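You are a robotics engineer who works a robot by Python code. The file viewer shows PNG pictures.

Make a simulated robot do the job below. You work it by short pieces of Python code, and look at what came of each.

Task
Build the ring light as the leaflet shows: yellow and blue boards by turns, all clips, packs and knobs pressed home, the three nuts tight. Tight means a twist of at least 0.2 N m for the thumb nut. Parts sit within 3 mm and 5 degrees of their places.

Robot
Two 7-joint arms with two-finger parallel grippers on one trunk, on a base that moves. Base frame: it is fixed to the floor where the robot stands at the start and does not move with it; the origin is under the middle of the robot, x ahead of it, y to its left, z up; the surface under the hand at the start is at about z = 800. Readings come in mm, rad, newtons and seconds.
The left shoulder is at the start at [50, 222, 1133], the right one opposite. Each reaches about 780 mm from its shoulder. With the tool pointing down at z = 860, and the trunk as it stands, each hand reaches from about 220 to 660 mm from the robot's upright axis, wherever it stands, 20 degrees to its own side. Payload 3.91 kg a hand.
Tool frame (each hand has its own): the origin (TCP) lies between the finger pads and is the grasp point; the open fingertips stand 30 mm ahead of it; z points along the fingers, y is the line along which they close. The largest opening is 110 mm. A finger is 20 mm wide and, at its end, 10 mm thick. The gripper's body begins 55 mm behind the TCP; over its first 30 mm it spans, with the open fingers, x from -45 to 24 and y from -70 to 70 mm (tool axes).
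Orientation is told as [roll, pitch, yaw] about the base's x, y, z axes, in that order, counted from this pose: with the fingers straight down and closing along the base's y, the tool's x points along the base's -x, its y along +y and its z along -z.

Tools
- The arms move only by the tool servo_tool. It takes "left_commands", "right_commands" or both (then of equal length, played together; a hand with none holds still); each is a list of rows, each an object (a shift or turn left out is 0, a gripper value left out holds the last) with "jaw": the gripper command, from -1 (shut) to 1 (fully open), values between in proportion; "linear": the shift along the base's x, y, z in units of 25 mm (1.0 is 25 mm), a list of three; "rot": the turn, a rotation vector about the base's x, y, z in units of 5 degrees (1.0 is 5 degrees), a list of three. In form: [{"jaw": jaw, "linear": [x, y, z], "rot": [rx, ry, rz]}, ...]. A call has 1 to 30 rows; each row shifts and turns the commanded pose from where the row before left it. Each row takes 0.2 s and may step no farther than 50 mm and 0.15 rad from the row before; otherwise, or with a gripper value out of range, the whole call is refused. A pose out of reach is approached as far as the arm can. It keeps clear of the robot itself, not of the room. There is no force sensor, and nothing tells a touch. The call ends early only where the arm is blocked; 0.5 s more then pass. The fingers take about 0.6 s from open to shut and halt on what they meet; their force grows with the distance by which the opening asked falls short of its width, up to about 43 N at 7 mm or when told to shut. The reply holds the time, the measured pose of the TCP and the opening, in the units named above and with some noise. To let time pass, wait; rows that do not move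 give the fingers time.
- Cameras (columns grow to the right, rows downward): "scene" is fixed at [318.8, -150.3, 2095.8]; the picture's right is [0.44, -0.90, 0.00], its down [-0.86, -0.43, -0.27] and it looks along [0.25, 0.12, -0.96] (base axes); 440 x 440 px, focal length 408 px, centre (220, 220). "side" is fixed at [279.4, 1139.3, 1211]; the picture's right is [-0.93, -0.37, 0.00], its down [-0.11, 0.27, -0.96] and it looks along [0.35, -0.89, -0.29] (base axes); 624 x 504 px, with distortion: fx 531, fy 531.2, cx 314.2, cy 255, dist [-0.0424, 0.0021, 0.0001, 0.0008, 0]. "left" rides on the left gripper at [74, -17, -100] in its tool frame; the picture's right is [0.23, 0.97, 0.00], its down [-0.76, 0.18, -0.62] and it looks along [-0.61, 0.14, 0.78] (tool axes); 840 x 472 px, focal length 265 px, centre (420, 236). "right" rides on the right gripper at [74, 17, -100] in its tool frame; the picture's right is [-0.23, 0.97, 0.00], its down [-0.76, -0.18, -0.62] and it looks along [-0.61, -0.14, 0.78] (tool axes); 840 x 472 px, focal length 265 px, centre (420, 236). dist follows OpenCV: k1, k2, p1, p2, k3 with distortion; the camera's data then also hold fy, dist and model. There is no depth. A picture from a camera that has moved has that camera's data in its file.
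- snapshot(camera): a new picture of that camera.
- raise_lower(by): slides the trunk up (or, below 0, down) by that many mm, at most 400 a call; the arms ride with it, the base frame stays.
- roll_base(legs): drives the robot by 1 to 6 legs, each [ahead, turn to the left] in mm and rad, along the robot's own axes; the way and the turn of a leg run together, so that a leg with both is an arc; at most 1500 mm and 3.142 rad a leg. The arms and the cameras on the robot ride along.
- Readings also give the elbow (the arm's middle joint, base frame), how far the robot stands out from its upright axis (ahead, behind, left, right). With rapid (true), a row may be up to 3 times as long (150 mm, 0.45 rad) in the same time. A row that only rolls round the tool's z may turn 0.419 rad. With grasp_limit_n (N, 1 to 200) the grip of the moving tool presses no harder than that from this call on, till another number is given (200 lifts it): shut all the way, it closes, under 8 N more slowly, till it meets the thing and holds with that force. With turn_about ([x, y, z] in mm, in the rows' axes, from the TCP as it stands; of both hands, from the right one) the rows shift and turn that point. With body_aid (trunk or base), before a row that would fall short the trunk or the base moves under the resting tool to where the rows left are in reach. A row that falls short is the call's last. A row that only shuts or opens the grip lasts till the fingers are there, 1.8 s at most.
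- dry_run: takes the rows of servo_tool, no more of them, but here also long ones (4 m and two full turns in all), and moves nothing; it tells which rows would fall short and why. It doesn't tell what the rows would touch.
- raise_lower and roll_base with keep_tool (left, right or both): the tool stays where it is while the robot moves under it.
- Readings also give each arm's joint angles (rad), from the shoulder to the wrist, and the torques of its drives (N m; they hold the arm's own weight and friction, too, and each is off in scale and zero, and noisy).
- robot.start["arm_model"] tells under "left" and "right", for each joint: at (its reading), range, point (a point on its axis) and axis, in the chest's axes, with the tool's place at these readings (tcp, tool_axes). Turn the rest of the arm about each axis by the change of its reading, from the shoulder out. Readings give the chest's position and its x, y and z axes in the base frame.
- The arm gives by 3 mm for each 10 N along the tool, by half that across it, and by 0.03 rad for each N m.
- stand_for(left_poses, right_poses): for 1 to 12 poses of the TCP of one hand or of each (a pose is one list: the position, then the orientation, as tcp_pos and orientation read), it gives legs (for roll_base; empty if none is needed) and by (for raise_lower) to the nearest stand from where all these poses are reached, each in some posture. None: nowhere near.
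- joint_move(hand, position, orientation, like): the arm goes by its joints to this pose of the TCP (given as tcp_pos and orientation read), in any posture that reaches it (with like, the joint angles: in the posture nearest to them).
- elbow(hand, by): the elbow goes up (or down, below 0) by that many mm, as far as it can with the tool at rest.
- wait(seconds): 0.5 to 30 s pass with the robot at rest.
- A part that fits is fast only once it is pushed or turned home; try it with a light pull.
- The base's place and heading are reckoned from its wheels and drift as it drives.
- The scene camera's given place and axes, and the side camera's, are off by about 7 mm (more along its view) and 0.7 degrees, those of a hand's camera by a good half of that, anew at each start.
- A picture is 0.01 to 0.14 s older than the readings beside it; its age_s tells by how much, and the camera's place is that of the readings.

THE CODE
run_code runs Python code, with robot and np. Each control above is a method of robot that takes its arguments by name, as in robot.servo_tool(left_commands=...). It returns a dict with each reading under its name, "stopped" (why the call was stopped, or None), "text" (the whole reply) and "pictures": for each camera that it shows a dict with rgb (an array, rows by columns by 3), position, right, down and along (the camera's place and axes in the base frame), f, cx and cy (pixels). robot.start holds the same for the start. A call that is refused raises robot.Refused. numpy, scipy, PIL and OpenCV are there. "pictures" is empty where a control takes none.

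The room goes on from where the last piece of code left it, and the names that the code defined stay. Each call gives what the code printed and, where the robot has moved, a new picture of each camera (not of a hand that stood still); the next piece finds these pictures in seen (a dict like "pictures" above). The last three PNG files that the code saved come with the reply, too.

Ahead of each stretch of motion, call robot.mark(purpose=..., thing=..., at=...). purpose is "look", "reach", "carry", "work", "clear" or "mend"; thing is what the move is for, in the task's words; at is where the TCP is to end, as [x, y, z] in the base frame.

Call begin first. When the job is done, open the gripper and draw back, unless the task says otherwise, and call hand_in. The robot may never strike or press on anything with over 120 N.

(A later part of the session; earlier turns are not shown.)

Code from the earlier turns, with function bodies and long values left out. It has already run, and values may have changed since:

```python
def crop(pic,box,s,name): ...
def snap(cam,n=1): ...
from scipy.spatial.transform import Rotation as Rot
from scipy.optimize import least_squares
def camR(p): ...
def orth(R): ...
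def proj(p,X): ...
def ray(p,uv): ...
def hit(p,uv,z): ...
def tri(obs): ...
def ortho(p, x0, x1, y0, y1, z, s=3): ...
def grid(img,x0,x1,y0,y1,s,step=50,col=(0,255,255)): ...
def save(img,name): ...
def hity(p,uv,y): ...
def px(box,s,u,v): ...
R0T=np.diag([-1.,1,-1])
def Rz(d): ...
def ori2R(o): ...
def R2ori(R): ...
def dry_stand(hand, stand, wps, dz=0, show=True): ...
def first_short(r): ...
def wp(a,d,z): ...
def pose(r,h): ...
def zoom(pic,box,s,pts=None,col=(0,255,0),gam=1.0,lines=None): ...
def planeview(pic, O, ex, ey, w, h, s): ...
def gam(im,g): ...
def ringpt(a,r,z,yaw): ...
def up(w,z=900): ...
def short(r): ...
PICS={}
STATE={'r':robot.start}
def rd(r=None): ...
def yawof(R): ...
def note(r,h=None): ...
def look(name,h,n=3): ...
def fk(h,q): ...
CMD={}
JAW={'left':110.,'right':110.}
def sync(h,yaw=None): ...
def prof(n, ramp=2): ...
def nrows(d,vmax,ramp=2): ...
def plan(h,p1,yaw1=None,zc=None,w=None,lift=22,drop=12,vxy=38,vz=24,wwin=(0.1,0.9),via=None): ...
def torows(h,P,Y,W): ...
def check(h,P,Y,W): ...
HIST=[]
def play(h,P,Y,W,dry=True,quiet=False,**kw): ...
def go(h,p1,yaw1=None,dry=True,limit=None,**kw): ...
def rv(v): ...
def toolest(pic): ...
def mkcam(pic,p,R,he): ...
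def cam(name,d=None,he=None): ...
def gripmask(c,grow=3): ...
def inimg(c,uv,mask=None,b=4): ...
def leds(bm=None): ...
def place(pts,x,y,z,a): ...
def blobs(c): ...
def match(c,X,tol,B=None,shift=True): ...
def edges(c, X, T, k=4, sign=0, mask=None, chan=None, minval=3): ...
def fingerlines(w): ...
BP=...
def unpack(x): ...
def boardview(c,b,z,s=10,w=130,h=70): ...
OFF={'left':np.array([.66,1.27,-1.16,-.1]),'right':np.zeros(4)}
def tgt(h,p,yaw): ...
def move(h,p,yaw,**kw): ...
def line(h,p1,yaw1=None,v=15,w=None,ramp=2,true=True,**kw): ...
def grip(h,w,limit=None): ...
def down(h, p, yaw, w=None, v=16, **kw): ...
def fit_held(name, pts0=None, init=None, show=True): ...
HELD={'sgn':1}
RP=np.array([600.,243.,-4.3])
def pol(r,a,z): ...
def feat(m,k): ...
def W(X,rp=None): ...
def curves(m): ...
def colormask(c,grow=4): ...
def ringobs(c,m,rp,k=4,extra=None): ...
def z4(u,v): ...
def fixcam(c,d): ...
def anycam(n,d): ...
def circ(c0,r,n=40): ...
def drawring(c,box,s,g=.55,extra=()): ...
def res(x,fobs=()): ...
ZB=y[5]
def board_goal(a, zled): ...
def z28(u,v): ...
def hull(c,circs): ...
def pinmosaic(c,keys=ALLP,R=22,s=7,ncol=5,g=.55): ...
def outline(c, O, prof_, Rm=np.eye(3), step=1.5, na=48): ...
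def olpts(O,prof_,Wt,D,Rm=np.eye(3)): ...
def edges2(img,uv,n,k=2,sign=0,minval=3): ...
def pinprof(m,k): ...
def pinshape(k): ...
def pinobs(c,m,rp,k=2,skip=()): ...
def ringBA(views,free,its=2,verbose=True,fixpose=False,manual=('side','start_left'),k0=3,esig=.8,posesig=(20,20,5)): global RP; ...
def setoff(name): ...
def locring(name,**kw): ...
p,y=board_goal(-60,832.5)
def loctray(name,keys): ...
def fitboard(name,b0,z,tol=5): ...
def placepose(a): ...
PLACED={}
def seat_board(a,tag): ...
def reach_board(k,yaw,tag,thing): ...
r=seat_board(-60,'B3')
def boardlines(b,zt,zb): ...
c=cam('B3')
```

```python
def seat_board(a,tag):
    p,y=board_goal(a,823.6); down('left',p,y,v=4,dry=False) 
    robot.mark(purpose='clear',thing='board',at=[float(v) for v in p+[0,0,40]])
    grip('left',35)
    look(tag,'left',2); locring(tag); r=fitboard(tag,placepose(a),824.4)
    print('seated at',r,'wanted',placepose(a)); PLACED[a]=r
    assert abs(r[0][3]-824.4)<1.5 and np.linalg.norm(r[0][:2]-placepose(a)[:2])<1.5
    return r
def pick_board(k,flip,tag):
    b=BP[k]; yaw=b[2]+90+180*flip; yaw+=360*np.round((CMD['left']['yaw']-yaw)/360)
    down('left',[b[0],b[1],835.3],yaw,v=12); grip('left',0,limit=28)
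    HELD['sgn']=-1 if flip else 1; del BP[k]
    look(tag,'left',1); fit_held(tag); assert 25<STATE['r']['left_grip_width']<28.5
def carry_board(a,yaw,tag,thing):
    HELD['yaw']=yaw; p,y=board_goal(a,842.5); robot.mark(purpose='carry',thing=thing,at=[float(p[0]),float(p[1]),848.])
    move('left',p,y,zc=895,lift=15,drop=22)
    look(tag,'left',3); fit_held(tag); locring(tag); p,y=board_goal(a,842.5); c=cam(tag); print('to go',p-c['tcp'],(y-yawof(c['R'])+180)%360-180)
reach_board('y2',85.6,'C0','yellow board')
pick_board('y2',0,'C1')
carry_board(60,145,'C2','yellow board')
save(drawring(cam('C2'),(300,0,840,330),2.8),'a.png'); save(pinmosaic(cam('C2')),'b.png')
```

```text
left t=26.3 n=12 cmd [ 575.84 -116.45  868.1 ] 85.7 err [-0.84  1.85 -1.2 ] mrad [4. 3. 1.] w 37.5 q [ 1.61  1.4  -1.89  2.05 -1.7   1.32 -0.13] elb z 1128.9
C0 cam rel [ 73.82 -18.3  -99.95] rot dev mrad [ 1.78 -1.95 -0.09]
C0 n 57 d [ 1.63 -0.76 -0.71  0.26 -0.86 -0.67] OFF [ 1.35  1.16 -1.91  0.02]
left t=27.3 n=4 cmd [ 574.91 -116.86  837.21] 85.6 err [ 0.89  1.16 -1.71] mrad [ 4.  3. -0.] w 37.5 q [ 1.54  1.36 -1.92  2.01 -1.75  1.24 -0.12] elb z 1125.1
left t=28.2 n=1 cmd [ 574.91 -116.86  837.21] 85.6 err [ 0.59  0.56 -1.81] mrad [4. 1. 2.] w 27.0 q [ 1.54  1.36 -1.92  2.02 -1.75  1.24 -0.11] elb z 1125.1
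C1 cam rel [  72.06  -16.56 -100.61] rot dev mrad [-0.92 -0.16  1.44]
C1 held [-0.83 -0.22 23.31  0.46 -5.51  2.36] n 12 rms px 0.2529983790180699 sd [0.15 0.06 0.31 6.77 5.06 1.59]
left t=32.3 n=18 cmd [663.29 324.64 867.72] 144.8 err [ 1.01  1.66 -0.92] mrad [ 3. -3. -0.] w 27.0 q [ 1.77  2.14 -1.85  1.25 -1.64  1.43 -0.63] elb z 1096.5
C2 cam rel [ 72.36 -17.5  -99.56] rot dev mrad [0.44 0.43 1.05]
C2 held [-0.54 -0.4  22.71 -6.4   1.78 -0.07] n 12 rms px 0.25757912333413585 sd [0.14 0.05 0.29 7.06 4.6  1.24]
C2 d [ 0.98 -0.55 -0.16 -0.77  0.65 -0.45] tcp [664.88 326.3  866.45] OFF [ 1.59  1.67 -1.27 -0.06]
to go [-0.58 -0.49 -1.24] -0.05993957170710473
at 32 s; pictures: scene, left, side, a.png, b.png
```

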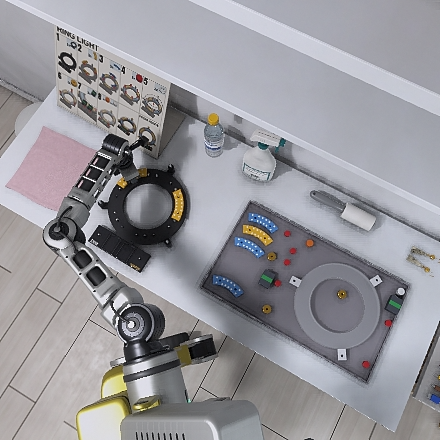

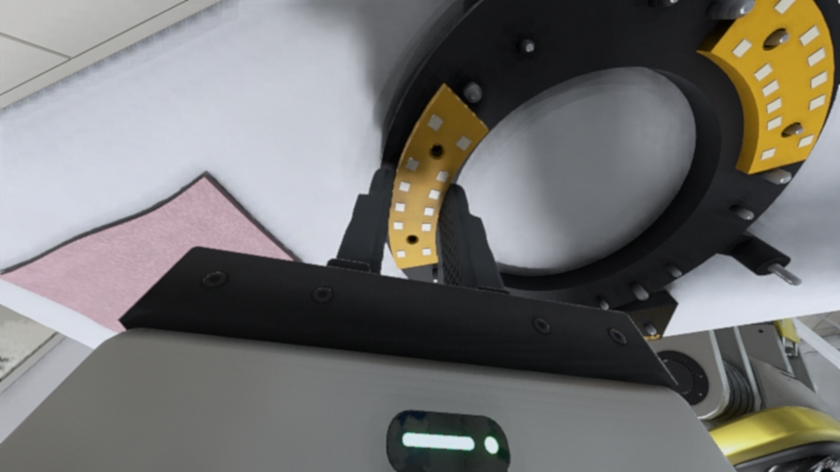

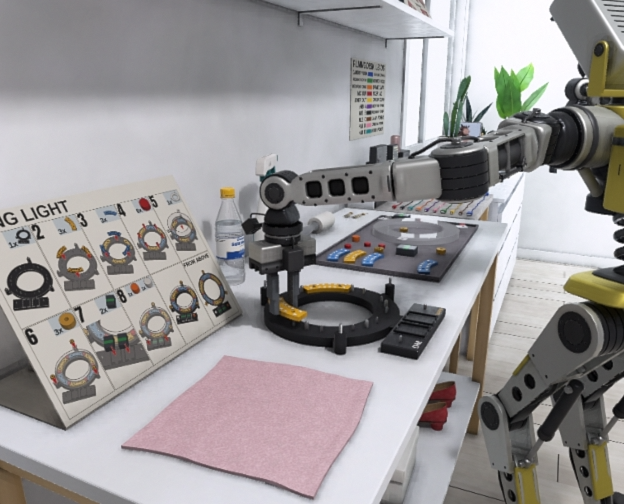

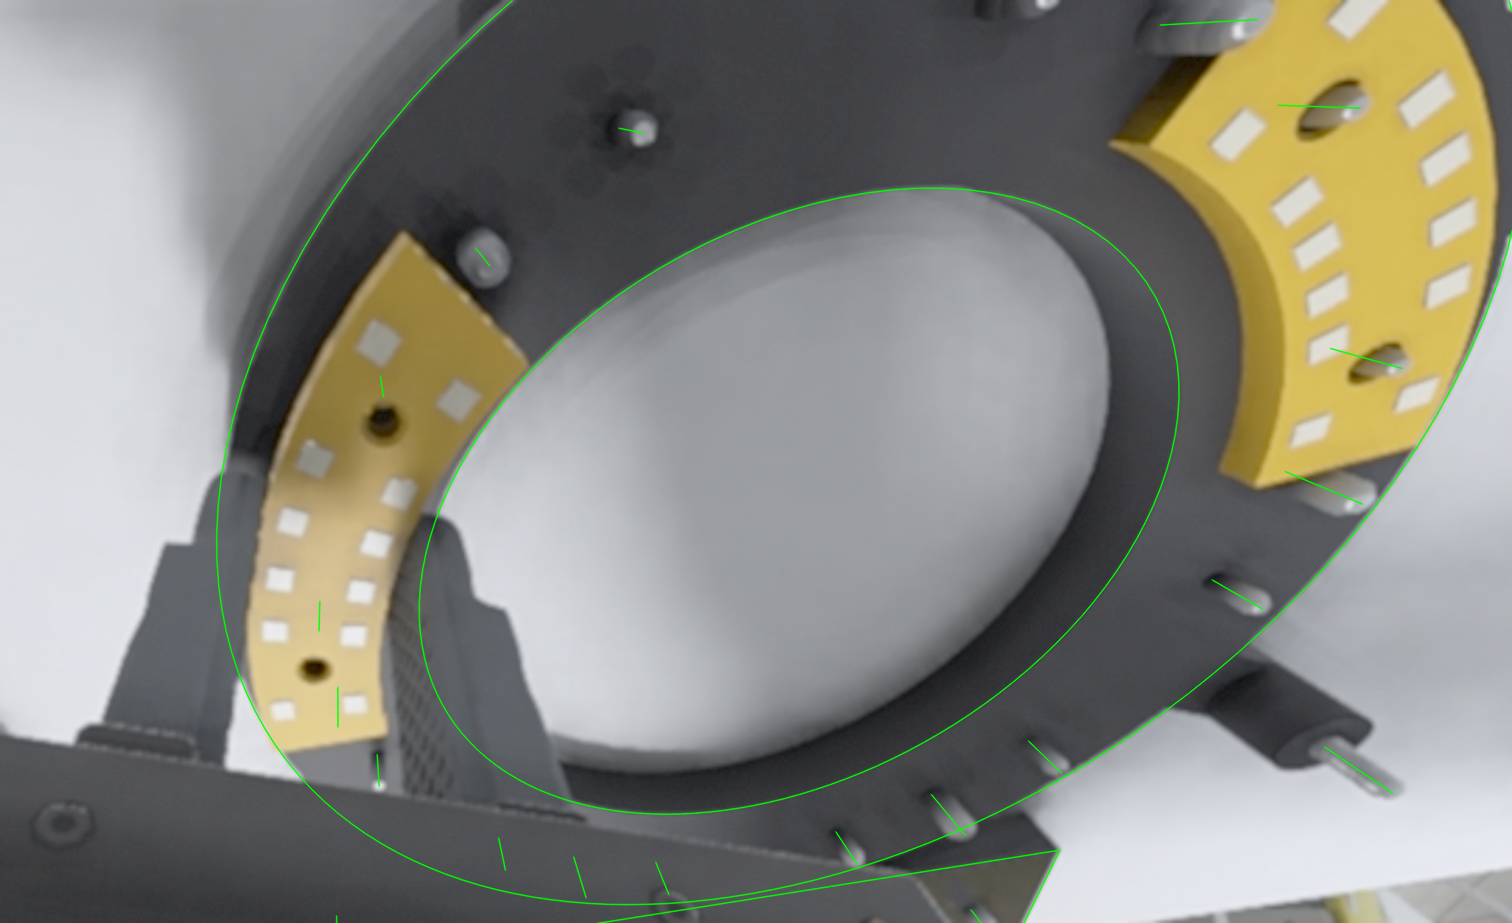

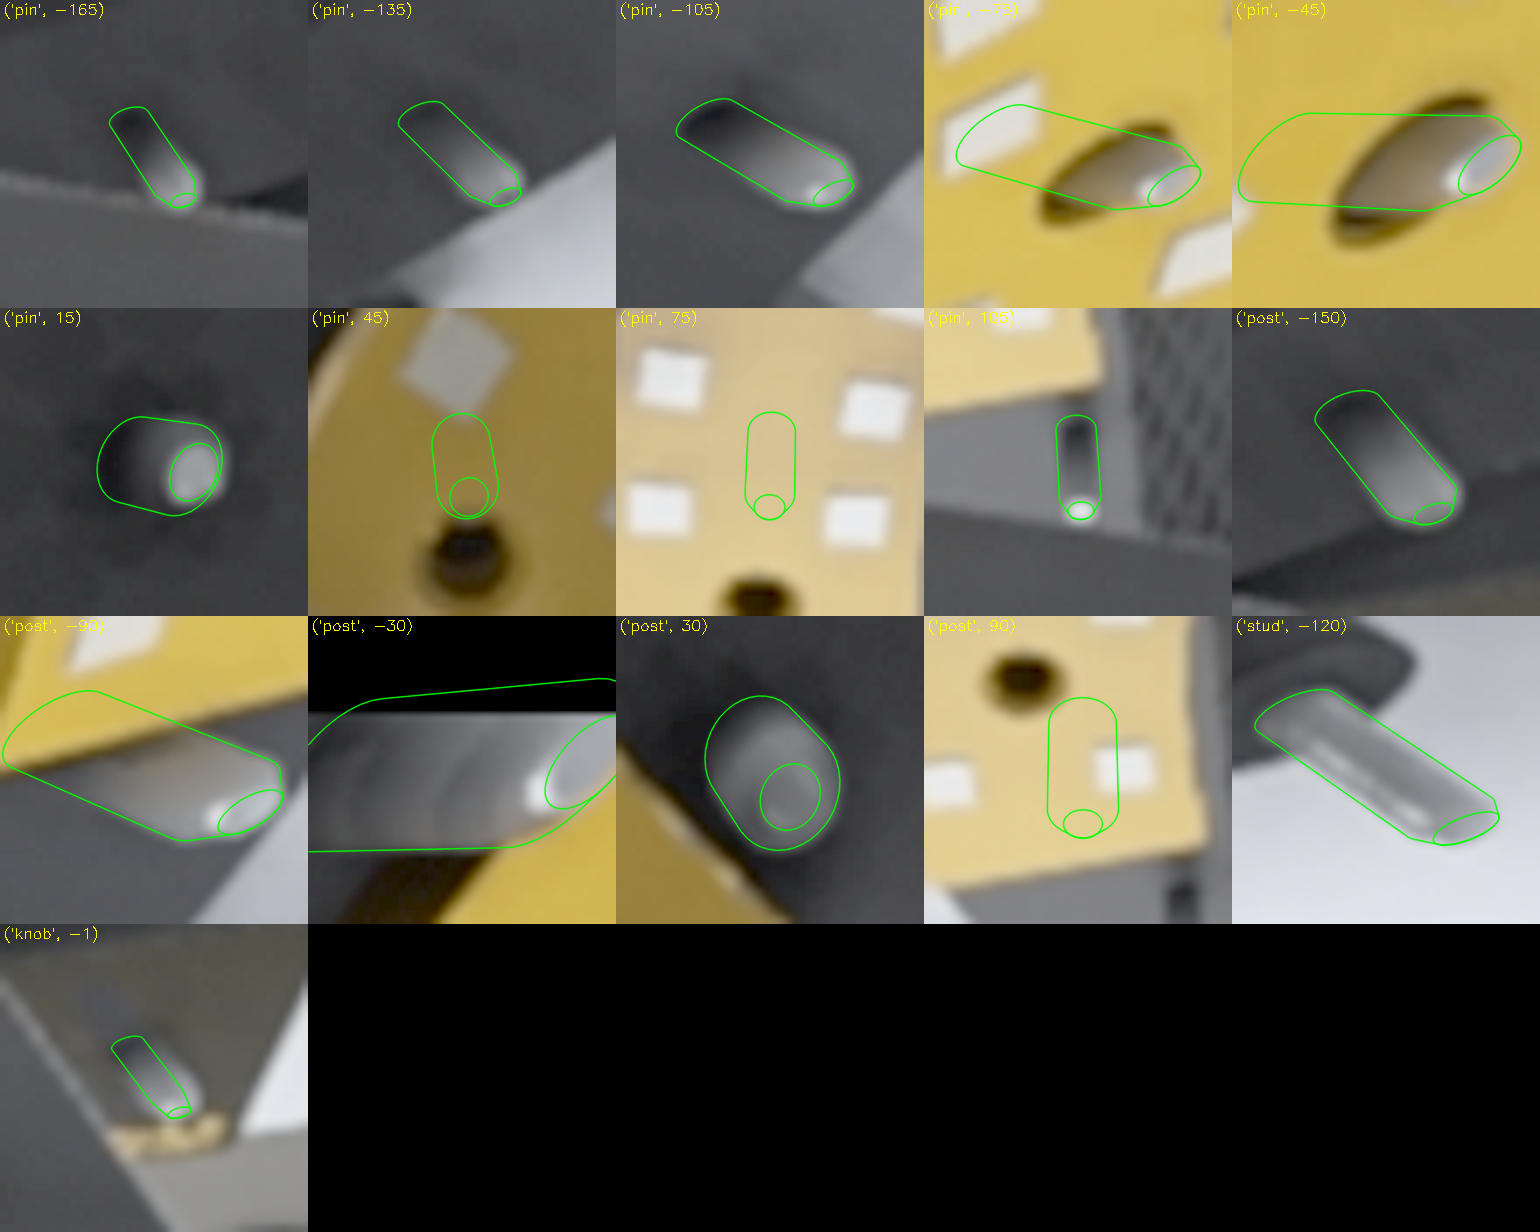

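```python
def down(h,p,yaw,w=None,v=16,frac=.55,**kw):
    p1,y1=tgt(h,p,yaw); p0=CMD[h]['p'];y0=CMD[h]['yaw']; n=max(2,nrows(p1[2]-p0[2],v,2)); s=prof(n,2); u=np.clip(s/frac,0,1)
    P=p0+(p1-p0)*np.stack([u,u,s],1)
    return play(h,P,y0+(y1-y0)*u,np.full(n,JAW[h] if w is None else w),**kw)
def seat_board(a,tag):
    p,y=board_goal(a,823.6); down('left',p,y,v=4.5,frac=.2,dry=False) 
    robot.mark(purpose='clear',thing='board',at=[float(v) for v in p+[0,0,40]])
    e=HIST[-1]['p'][2]-HIST[-1]['cmd'][2]-OFF['left'][2]
    assert e<3.5,('held up',e)
    grip('left',35)
    look(tag,'left',2); locring(tag); r=fitboard(tag,placepose(a),824.4)
    print('seated at',r,'wanted',placepose(a)); PLACED[a]=r
    assert abs(r[0][3]-824.4)<1.5 and np.linalg.norm(r[0][:2]-placepose(a)[:2])<1.5
    return r
seat_board(60,'C3')
reach_board('y3',85.6,'D0','yellow board')
pick_board('y3',0,'D1')
carry_board(180,265,'D2','yellow board')
save(drawring(cam('D2'),(300,0,840,330),2.8),'a.png')
```

```text
left t=34.0 n=7 cmd [662.71 324.15 847.57] 144.7 err [0.49 1.25 1.33] mrad [ 3. -3.  1.] w 27.0 q [ 1.79  2.14 -1.92  1.25 -1.63  1.37 -0.63] elb z 1091.5
left t=34.5 n=1 cmd [662.71 324.15 847.57] 144.7 err [0.59 1.15 1.33] mrad [ 3. -2.  1.] w 34.8 q [ 1.78  2.14 -1.92  1.25 -1.63  1.37 -0.63] elb z 1091.5
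C3 cam rel [ 72.99 -17.15 -98.63] rot dev mrad [-0.51 -0.77  0.78]
C3 d [ 0.54 -0.52 -0.94  0.49  0.21 -0.2 ] tcp [663.54 325.08 847.42] OFF [ 0.83  0.93 -0.15  0.02]
seated at (array([663.29, 325.86,  54.77, 824.58]), 12) wanted [664.08 326.44  54.67]
left t=38.1 n=16 cmd [ 672.1  -127.25  868.15] 85.6 err [ 0.7   2.65 -1.55] mrad [-1.  1.  0.] w 37.8 q [ 1.66  1.27 -1.94  1.64 -1.56  1.29 -0.44] elb z 1134.2
D0 cam rel [  73.36  -17.57 -101.44] rot dev mrad [0.23 1.5  2.05]
D0 n 39 d [ 0.84 -0.12  0.27  0.65 -0.1  -1.77] OFF [ 1.82  2.74 -0.73 -0.14]
left t=39.3 n=4 cmd [ 671.11 -129.05  836.03] 85.7 err [ 0.69  1.65 -0.03] mrad [-3.  1. -1.] w 37.8 q [ 1.59  1.24 -1.95  1.61 -1.58  1.21 -0.43] elb z 1129.4
left t=40.2 n=1 cmd [ 671.11 -129.05  836.03] 85.7 err [0.59 1.85 0.07] mrad [-3.  1. -1.] w 26.6 q [ 1.59  1.24 -1.95  1.61 -1.58  1.21 -0.43] elb z 1128.8
D1 cam rel [  73.34  -16.55 -100.  ] rot dev mrad [-0.25 -0.03  1.48]
D1 held [-1.4  -0.21 23.05  7.83 -7.23 -7.43] n 12 rms px 0.2645387009290195 sd [0.14 0.06 0.3  7.25 4.9  1.31]
left t=46.3 n=28 cmd [495.76 248.43 866.28] 264.4 err [ 0.24  1.67 -1.58] mrad [-2.  0. -0.] w 26.6 q [ 0.82  2.47 -1.84  2.1  -1.31  0.66  1.74] elb z 1278.2
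D2 cam rel [  74.7   -16.93 -101.85] rot dev mrad [ 0.61 -0.    1.64]
D2 held [-1.29 -0.46 22.74  9.23 -9.42 -7.92] n 11 rms px 0.2675116380335092 sd [0.15 0.07 0.32 9.81 5.35 1.52]
D2 d [ 0.56  0.7  -0.7  -0.25  2.37 -0.93] tcp [496.58 251.07 864.74] OFF [ 0.82  2.65 -1.55 -0.12]
to go [ 1.24 -0.04  0.5 ] -0.04985143770227296
at 46 s; pictures: scene, left, side, a.png
```

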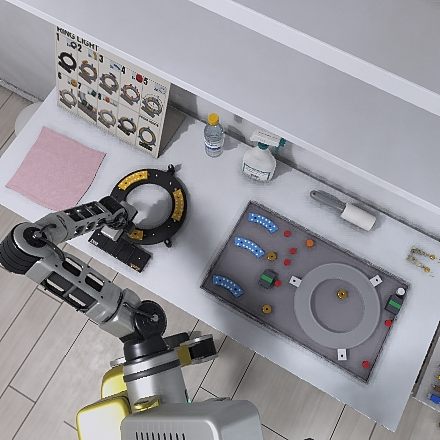

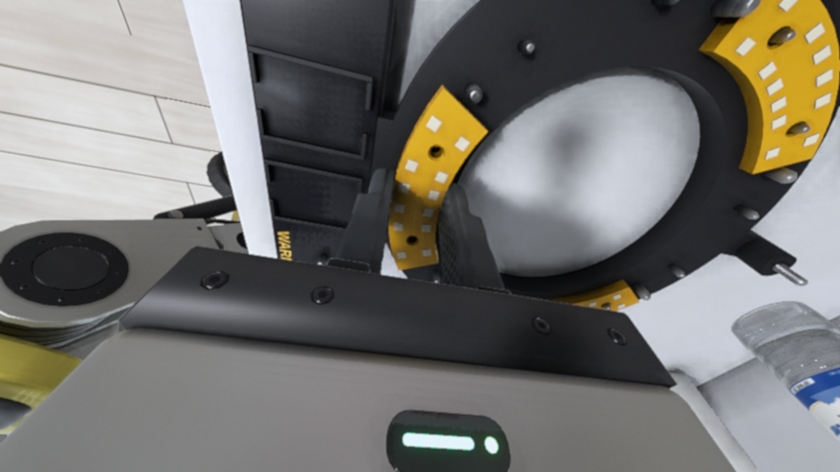

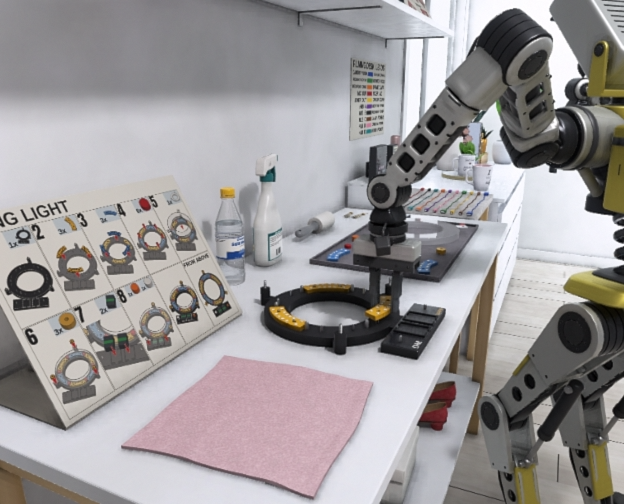

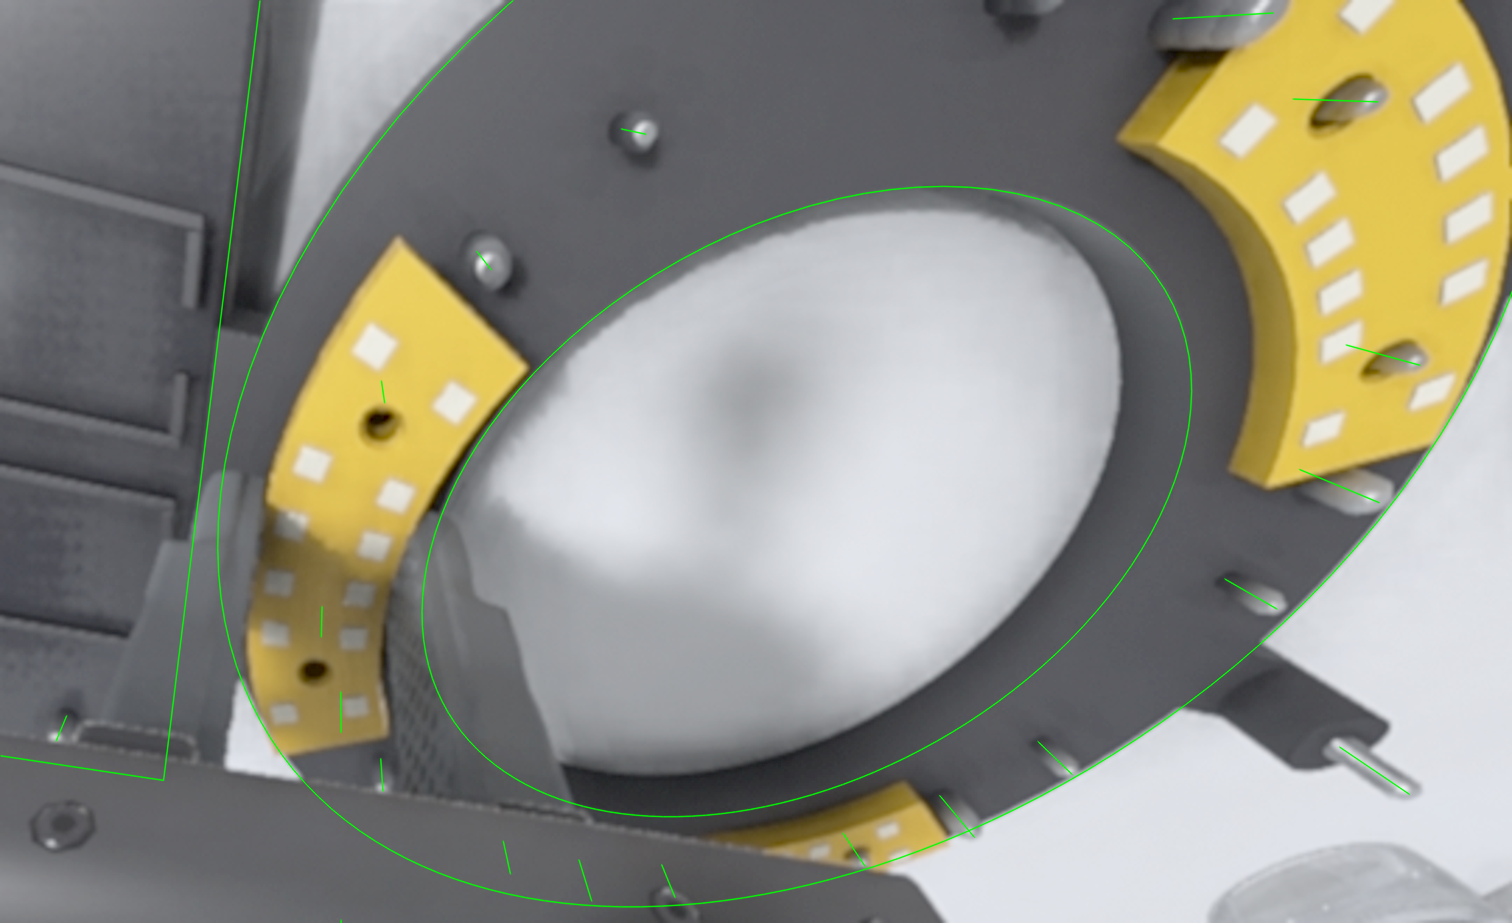

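```python
def reach_board(k,yaw,tag,thing):
    b=BP[k]; robot.mark(purpose='reach',thing=thing,at=[float(b[0]),float(b[1]),835.])
    move('left',[b[0],b[1],866],yaw,zc=895,lift=40,drop=0,w=38 if abs(JAW['left']-38)>=3 else None,wwin=(0.3,0.3001))
    look(tag,'left',2); loctray(tag,list(BP))
seat_board(180,'D3')
reach_board('b3',265.6,'E0','blue board')
pick_board('b3',1,'E1')
carry_board(-120,145,'E2','blue board')
save(drawring(cam('E2'),(100,0,640,330),2.8),'a.png')
```

```text
left t=48.0 n=7 cmd [497.   248.39 847.89] 264.3 err [0.8  0.81 1.11] mrad [0. 0. 1.] w 26.6 q [ 0.82  2.42 -1.88  2.08 -1.35  0.61  1.77] elb z 1271.7
left t=48.7 n=1 cmd [497.   248.39 847.89] 264.3 err [0.6  0.61 1.11] mrad [-2. -2.  1.] w 38.7 q [ 0.82  2.42 -1.88  2.08 -1.35  0.61  1.77] elb z 1270.9
STOPPED stopped in row 1 (left hand): the arm was blocked; the commanded pose is now the measured one time_s: 48.7
left_tcp_pos: [497.6, 249.0, 849.0]
left_orientation: [0.002, -0.002, -1.669]
left_grip_width: 38.7
left_joint angles: [0.819, 2.417, -1.88, 2.084, -1.351, 0.611, 1.773]
left_joint torques: [-2.88, 6.13, 3.3, -1.89, 0.0, -0.07, 0.21]
left_elbow: [331.8, 282.7, 1270.9]
right_tcp_pos: [153.3, -483.1, 1042.1]
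right_orientation: [0.0, 0.001, -0.849]
right_grip_width: 110.0
right_joint angles: [1.372, 0.895, -0.963, 2.15, -1.421, 2.016, -1.89]
right_joint torques: [13.8, 0.06, 3.4, -0.99, -0.17, 0.24, 0.15]
right_elbow: [-93.7, -563.9, 1104.1]
left joints allow a turn about the tool's z of: [4.712, -3.316]
trunk travel left (down, up): [-374.0, 108.0]
robot x, y, heading: [79.2, -85.2, -0.846]
stands out: [392.0, 293.0, 602.0, 514.0]
chest position: [76.9, -87.0, 1132.8]
chest axes: [[0.6621, -0.7494, 0.0], [0.7494, 0.6621, 0.0001], [-0.0001, 0.0, 1.0]]
stopped in row 1 (left hand): the arm was blocked; the commanded pose is now the measured one
Traceback (most recent call last):
  File "code31", line 6, in <module>
    seat_board(180,'D3')
    ~~~~~~~~~~^^^^^^^^^^
  File "code30", line 11, in seat_board
    grip('left',35)
    ~~~~^^^^^^^^^^^
  File "code18", line 13, in grip
    return play(h,[CMD[h]['p']],[CMD[h]['yaw']],[w],dry=False,**k)
  File "code14", line 55, in play
    print('STOPPED',r['stopped'],r['text']); raise RuntimeError('stopped')
                                             ^^^^^^^^^^^^^^^^^^^^^^^^^^^^^
RuntimeError: stopped
at 49 s; pictures: scene, left, side
```

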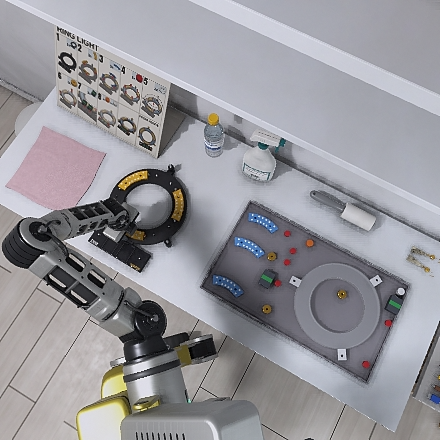

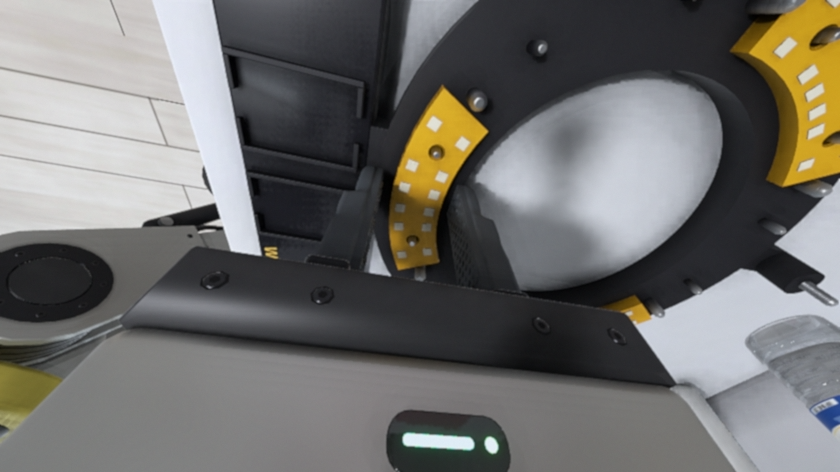

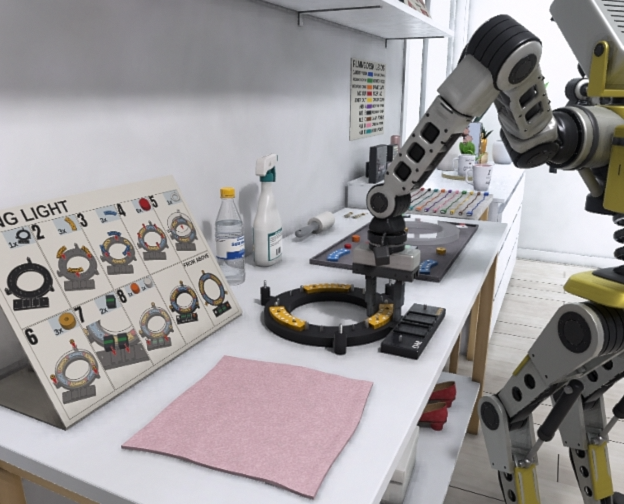

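```python
look('D3','left',3); locring('D3'); r=fitboard('D3',placepose(180),824.4); print(r,placepose(180)); PLACED[180]=r
def resync(name):
    c=cam(name); h=c['hand']; y=yawof(c['R']); y+=360*np.round((CMD[h]['yaw']-y)/360)
    CMD[h]={'p':c['tcp'].copy(),'yaw':y}; OFF[h]=np.zeros(4); print('resync',CMD[h],'tilt mrad',1000*Rot.from_matrix(c['R']@(Rz(y)@R0T).T).as_rotvec())
resync('D3')
r=robot.wait(seconds=0.5); print(r['left_grip_width'],r['left_tcp_pos'],r['left_joint torques'])
save(drawring(cam('D3'),(300,40,560,300),5),'a.png')
for hh in HIST: print(hh['cmd'],hh['p']-hh['cmd'],hh['tq'])
```

```text
D3 cam rel [ 74.59 -16.82 -98.78] rot dev mrad [2.62 3.59 2.38]
D3 d [ 0.15  1.25 -0.57 -0.07  1.47 -0.76] tcp [497.77 250.55 847.88] OFF [ 0.77  2.16 -0.   -0.08]
(array([497.37, 249.34, 174.75, 824.65]), 12) [497.24 249.79 174.67]
resync {'p': array([497.77, 250.55, 847.88]), 'yaw': np.float64(264.26164597277875)} tilt mrad [-0.34  0.8  -0.  ]
38.7 [497.7, 249.1, 848.9] [-3.16, 6.38, 3.41, -1.57, 0.02, -0.02, 0.13]
[ 490. -200. 1000.] [ 1.4  2.1 -1.9] [10.06, -2.55, 5.37, -1.77, 0.13, 0.02, 0.14]
[ 527. -115.  895.] [ 1.1  0.7 -1.8] [7.21, -1.64, 4.82, 0.21, -0.02, -0.12, 0.12]
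[ 528.13 -117.07  835.96] [ 2.07  0.37 -0.46] [6.23, -0.9, 4.42, 0.71, 0.05, -0.03, 0.21]
[ 528.13 -117.07  835.96] [ 1.67  0.17 -0.16] [7.08, -0.27, 4.52, 0.27, -0.01, -0.13, 0.14]
[609.34  93.73 916.16] [-0.34  1.07 -0.86] [1.09, -2.91, 5.62, 0.33, 0.06, -0.11, 0.09]
[645.35 141.5  870.86] [-0.25  1.4  -0.86] [0.9, -1.71, 6.43, 0.23, -0.01, -0.06, 0.19]
[646.25 142.96 856.42] [-0.15 -0.16  0.18] [1.24, -2.75, 6.23, 0.0, 0.13, -0.11, 0.11]
[645.7  143.26 847.5 ] [0.6  0.24 0.4 ] [0.46, -3.26, 4.86, -0.37, 0.16, -0.11, 0.07]
[645.7  143.26 847.5 ] [0.6  0.14 0.2 ] [0.6, -2.93, 4.57, -0.05, -0.01, -0.21, 0.12]
[ 575.84 -116.45  868.1 ] [-0.84  1.85 -1.2 ] [8.52, -0.5, 5.59, 0.23, 0.09, -0.13, 0.11]
[ 574.91 -116.86  837.21] [ 0.89  1.16 -1.71] [8.51, -0.42, 5.22, 0.24, -0.02, -0.03, 0.11]
[ 574.91 -116.86  837.21] [ 0.59  0.56 -1.81] [8.21, -0.45, 5.52, -0.17, 0.08, -0.11, 0.11]
[663.29 324.64 867.72] [ 1.01  1.66 -0.92] [-0.83, -4.4, 5.52, -0.42, 0.15, -0.1, 0.11]
[662.71 324.15 847.57] [0.49 1.25 1.33] [-1.82, -4.73, 5.21, -0.57, 0.16, -0.03, 0.22]
[662.71 324.15 847.57] [0.59 1.15 1.33] [-1.13, -3.27, 5.5, -0.23, 0.11, -0.05, 0.14]
[ 672.1  -127.25  868.15] [ 0.7   2.65 -1.55] [10.33, -1.02, 5.48, -0.58, -0.06, -0.11, 0.17]
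[ 671.11 -129.05  836.03] [ 0.69  1.65 -0.03] [9.71, -0.83, 5.41, -0.75, -0.02, -0.23, 0.14]
[ 671.11 -129.05  836.03] [0.59 1.85 0.07] [10.11, -0.44, 5.6, -0.53, 0.02, -0.05, 0.17]
[495.76 248.43 866.28] [ 0.24  1.67 -1.58] [-3.53, 5.61, 3.27, -1.81, -0.04, -0.08, 0.19]
[497.   248.39 847.89] [0.8  0.81 1.11] [-3.15, 6.31, 3.11, -1.63, -0.05, -0.09, 0.15]
[497.   248.39 847.89] [0.6  0.61 1.11] [-2.88, 6.13, 3.3, -1.89, 0.0, -0.07, 0.21]
at 49 s; pictures: scene, side, a.png
```

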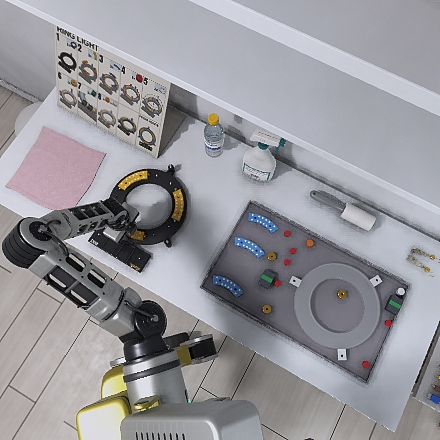

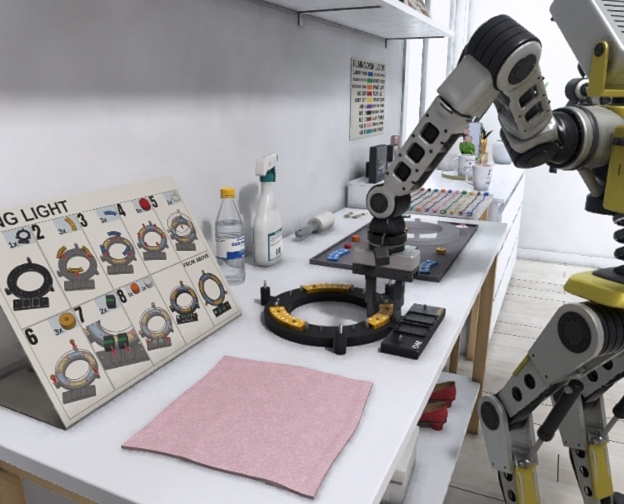

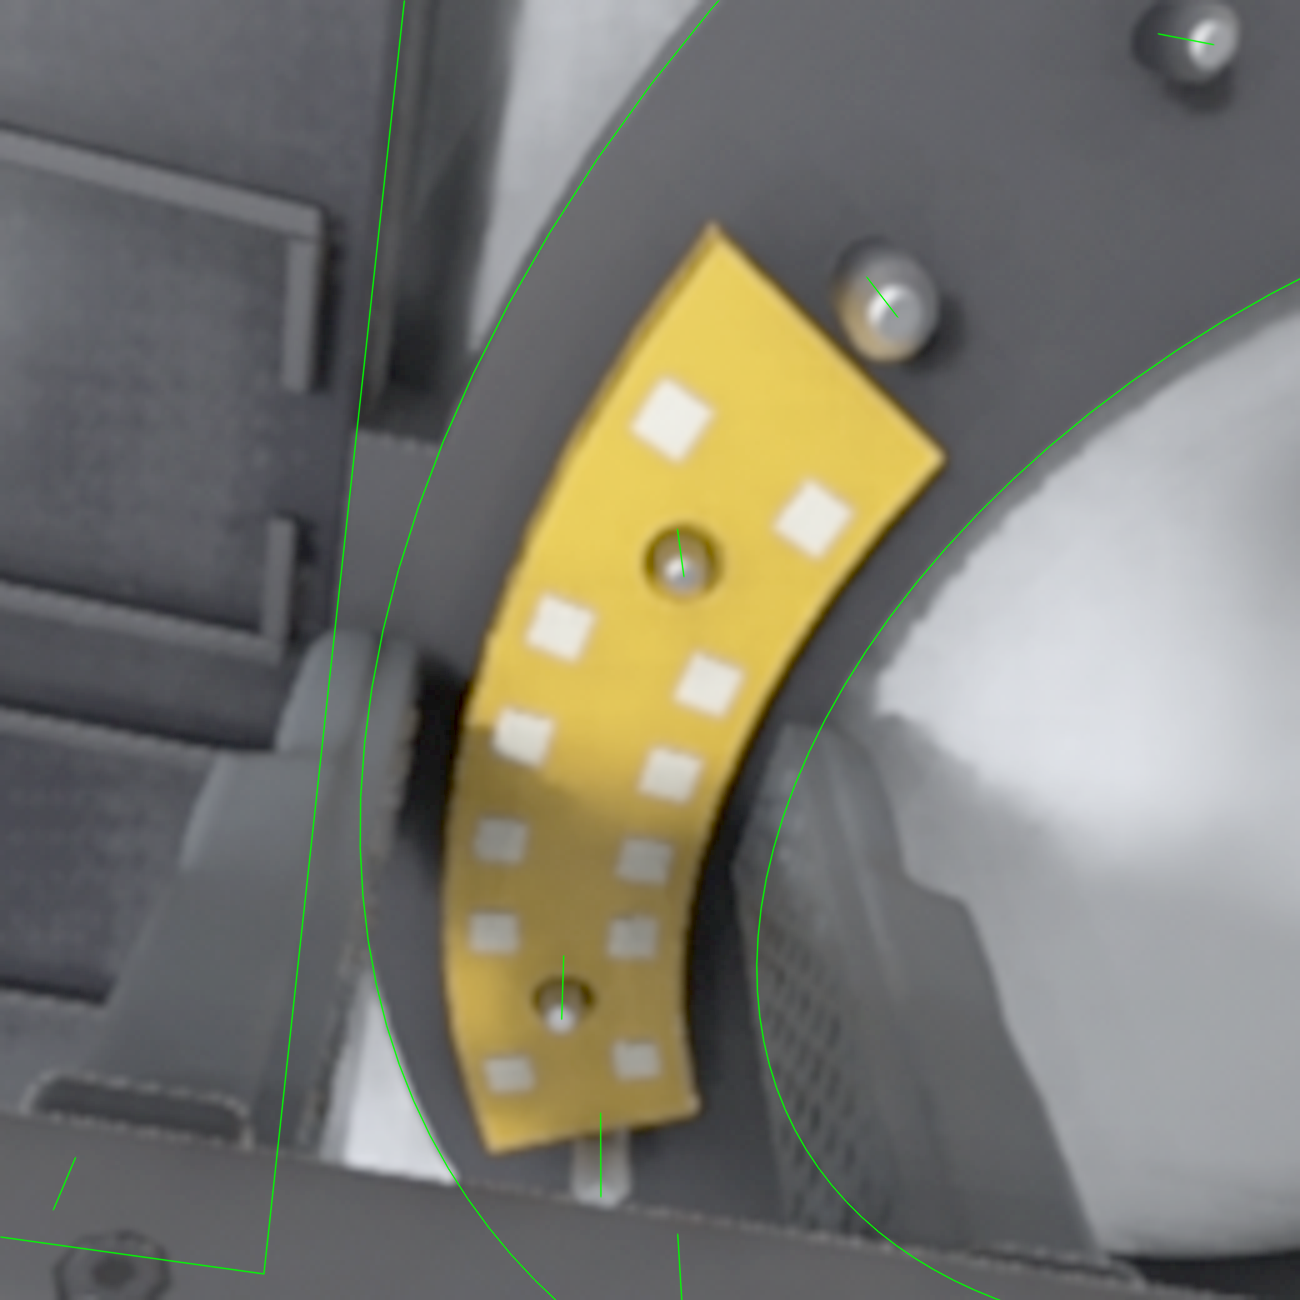

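```python
JAW['left']=38.7
reach_board('b3',265.6,'E0','blue board')
pick_board('b3',1,'E1')
carry_board(-120,145,'E2','blue board')
save(drawring(cam('E2'),(100,0,640,330),2.8),'a.png')
```

```text
left t=52.7 n=16 cmd [ 717.85 -126.01  866.  ] 265.6 err [-0.25 -0.89 -0.5 ] mrad [ 8.  5. -3.] w 38.7 q [ 0.77  1.07 -0.67  1.41 -1.94  1.68  2.48] elb z 1035.0
E0 cam rel [  76.36  -17.91 -100.09] rot dev mrad [ 1.19 -2.04  2.68]
E0 n 25 d [ 1.22  1.89  0.6   0.1   2.   -0.28] OFF [ 0.61  1.93  0.17 -0.29]
left t=53.9 n=4 cmd [ 717.24 -127.94  835.13] 265.9 err [-1.44 -0.56  1.37] mrad [-1.  1. -2.] w 38.3 q [ 0.72  1.06 -0.68  1.39 -1.96  1.6   2.49] elb z 1025.4
left t=54.8 n=1 cmd [ 717.24 -127.94  835.13] 265.9 err [-1.24 -0.76  1.57] mrad [-2.  0.  2.] w 26.3 q [ 0.72  1.05 -0.68  1.38 -1.96  1.6   2.49] elb z 1025.4
E1 cam rel [ 74.38 -17.27 -98.55] rot dev mrad [-1.1   0.26  3.89]
E1 held [  0.67   0.26  23.66   6.29 -11.   -12.75] n 11 rms px 0.337555513099951 sd [0.16 0.06 0.33 9.55 6.61 1.38]
left t=59.4 n=21 cmd [540.48 152.13 865.99] 144.2 err [-1.68 -0.53  0.51] mrad [ 0. -1.  2.] w 26.5 q [ 0.68  2.28 -1.52  2.2  -1.45  0.71  0.1 ] elb z 1272.2
E2 cam rel [ 73.44 -18.65 -98.41] rot dev mrad [-1.25 -0.18  0.07]
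E2 held [  1.03   0.26  22.73  -2.15  -0.04 -14.02] n 11 rms px 0.15952657800188177 sd [0.14 0.05 0.29 7.67 5.06 1.53]
E2 d [ 0.82  0.24  0.08 -1.37 -0.29 -0.64] tcp [539.81 152.49 865.95] OFF [-0.67  0.36 -0.04  0.05]
to go [ 0.99  1.78 -0.72] -0.4176111097742137
at 59 s; pictures: scene, left, side, a.png
```

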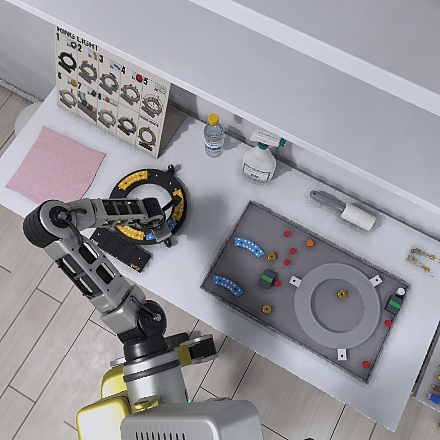

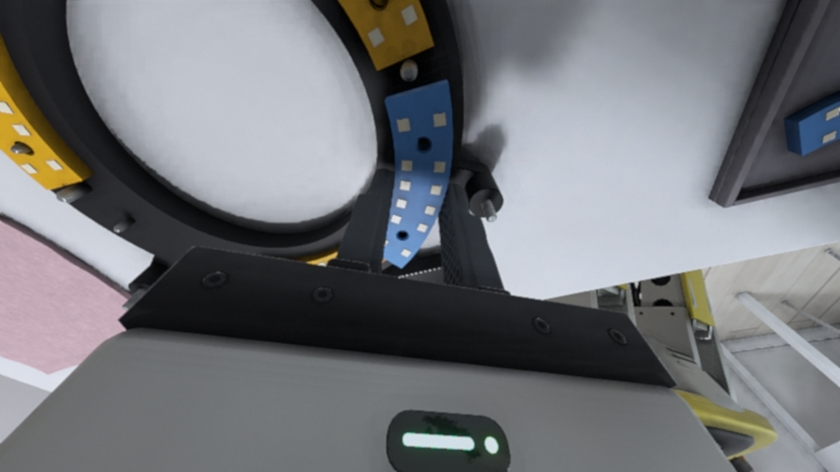

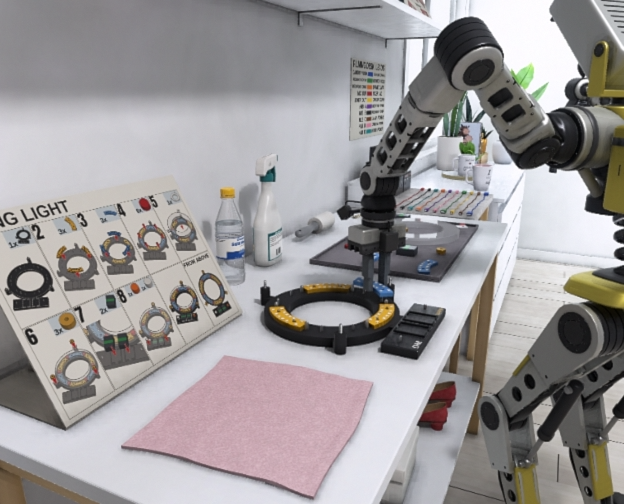

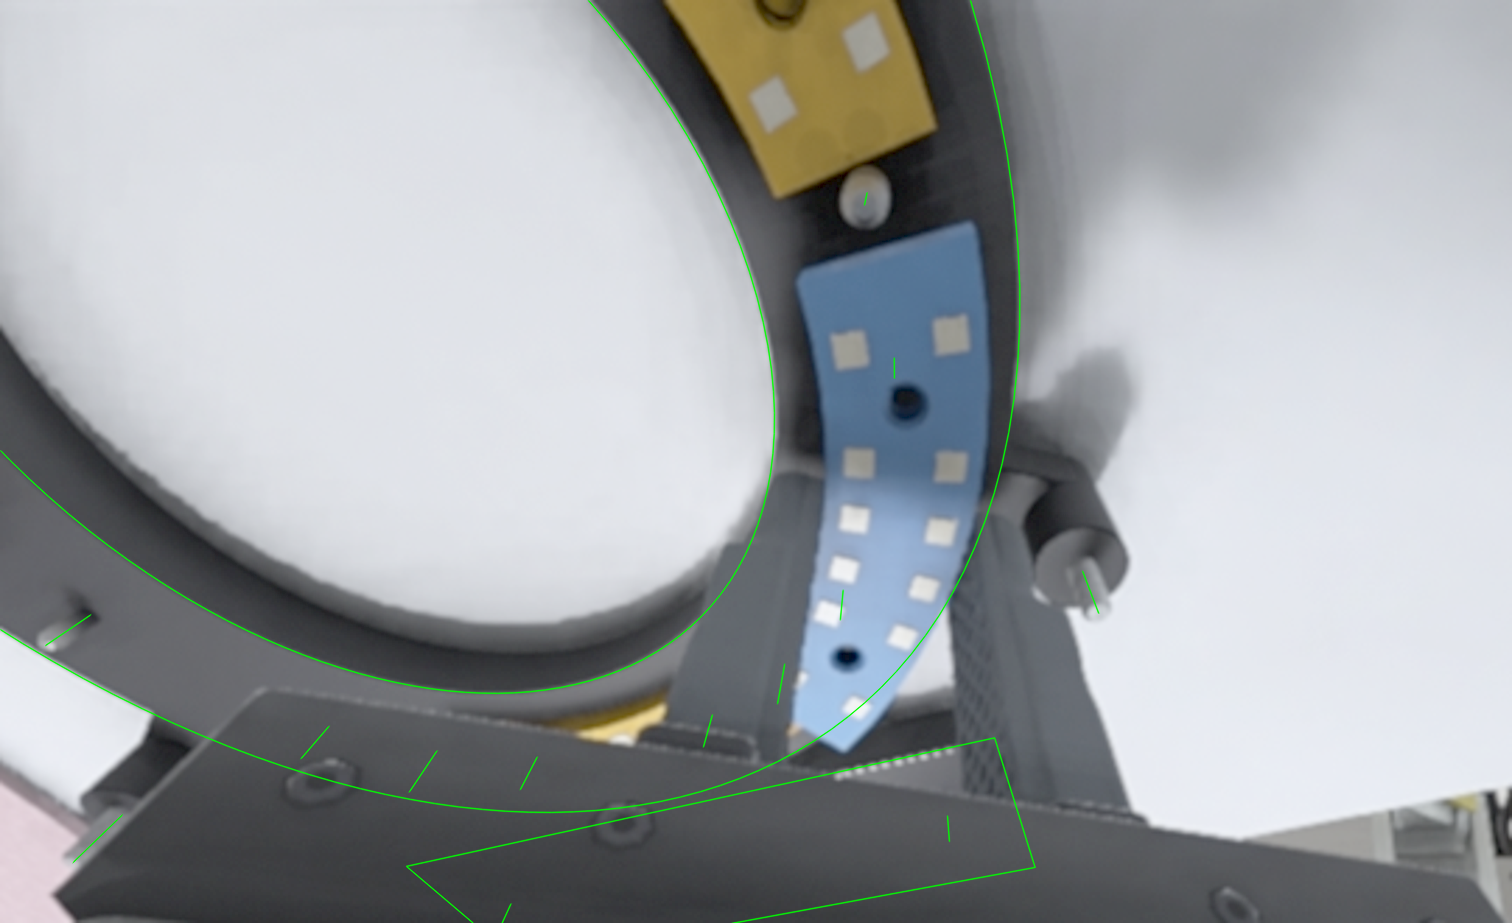

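```python
def seat_board(a,tag):
    p,y=board_goal(a,824.0); down('left',p,y,v=4.5,frac=.2,dry=False) 
    robot.mark(purpose='clear',thing='board',at=[float(v) for v in p+[0,0,40]])
    e=HIST[-1]['p'][2]-HIST[-1]['cmd'][2]-OFF['left'][2]
    assert e<3.5,('held up',e)
    grip('left',34)
    look(tag,'left',2); locring(tag); r=fitboard(tag,placepose(a),824.4)
    print('seated at',r,'wanted',placepose(a)); PLACED[a]=r
    assert abs(r[0][3]-824.4)<1.5 and np.linalg.norm(r[0][:2]-placepose(a)[:2])<1.5
    return r
seat_board(-120,'E3')
reach_board('b1',85.6,'F0','blue board')
pick_board('b1',0,'F1')
carry_board(0,85,'F2','blue board')
save(drawring(cam('F2'),(300,0,840,330),2.8),'a.png')
```

```text
left t=61.0 n=7 cmd [541.48 153.91 846.77] 143.8 err [-1.38 -0.31  0.83] mrad [ 1.  1. -1.] w 26.5 q [ 0.66  2.23 -1.56  2.17 -1.49  0.67  0.13] elb z 1263.3
left t=61.8 n=1 cmd [541.48 153.91 846.77] 143.8 err [-1.48 -0.21  0.73] mrad [1. 1. 1.] w 33.6 q [ 0.66  2.23 -1.56  2.17 -1.49  0.67  0.13] elb z 1261.7
E3 cam rel [  74.75  -16.02 -100.37] rot dev mrad [-1.93 -0.38  1.48]
E3 d [ 1.07  0.18 -0.14 -0.97 -0.26  0.02] tcp [541.06 153.38 847.53] OFF [-0.41 -0.53  0.76  0.01]
seated at (array([ 541.92,  152.47, -125.38,  825.05]), 11) wanted [ 541.49  153.47 -125.33]
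left t=64.8 n=13 cmd [ 482.71 -107.22  865.24] 85.6 err [-0.01 -0.98 -0.54] mrad [ 4. -1. -1.] w 37.7 q [ 0.53  1.37 -0.81  2.38 -1.88  1.52  0.14] elb z 1077.3
F0 cam rel [ 72.26 -17.6  -99.37] rot dev mrad [-1.2  -0.07 -1.08]
F0 n 24 d [ 0.68  0.46  0.44 -0.15 -0.72  1.56] OFF [ 0.91  0.16 -0.34  0.07]
left t=65.9 n=4 cmd [ 481.39 -107.91  835.64] 85.6 err [ 0.11  0.41 -0.04] mrad [ 3. -2.  3.] w 37.7 q [ 0.48  1.33 -0.85  2.34 -1.98  1.47  0.14] elb z 1063.1
left t=66.8 n=1 cmd [ 481.39 -107.91  835.64] 85.6 err [-0.19  0.41  0.16] mrad [ 2. -2.  3.] w 26.5 q [ 0.48  1.33 -0.85  2.34 -1.98  1.47  0.14] elb z 1063.1
F1 cam rel [  74.39  -16.65 -100.52] rot dev mrad [-0.83  0.04  2.  ]
F1 held [ -1.09  -0.15  23.85   3.54 -17.34   6.18] n 12 rms px 0.3080780089640809 sd [0.19 0.06 0.39 7.6  6.16 1.68]
left t=70.7 n=17 cmd [707.18 228.88 866.69] 85.0 err [-2.28 -1.38  0.31] mrad [-1. -2.  4.] w 26.5 q [ 0.68  1.93 -1.39  1.36 -1.08  1.01 -1.5 ] elb z 1202.9
F2 cam rel [  73.09  -20.08 -100.89] rot dev mrad [-2.37  0.72  0.23]
F2 held [ -1.22  -0.02  23.9   -0.21 -11.88   4.77] n 9 rms px 0.18346673329904536 sd [0.17 0.06 0.33 7.96 5.36 1.47]
F2 d [ 0.    0.09 -0.68  0.24 -0.77 -0.61] tcp [706.12 227.84 866.68] OFF [-1.06 -1.05 -0.02  0.2 ]
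to go [ 2.09  1.07 -0.28] -0.20898348801117095
at 71 s; pictures: scene, left, side, a.png
```

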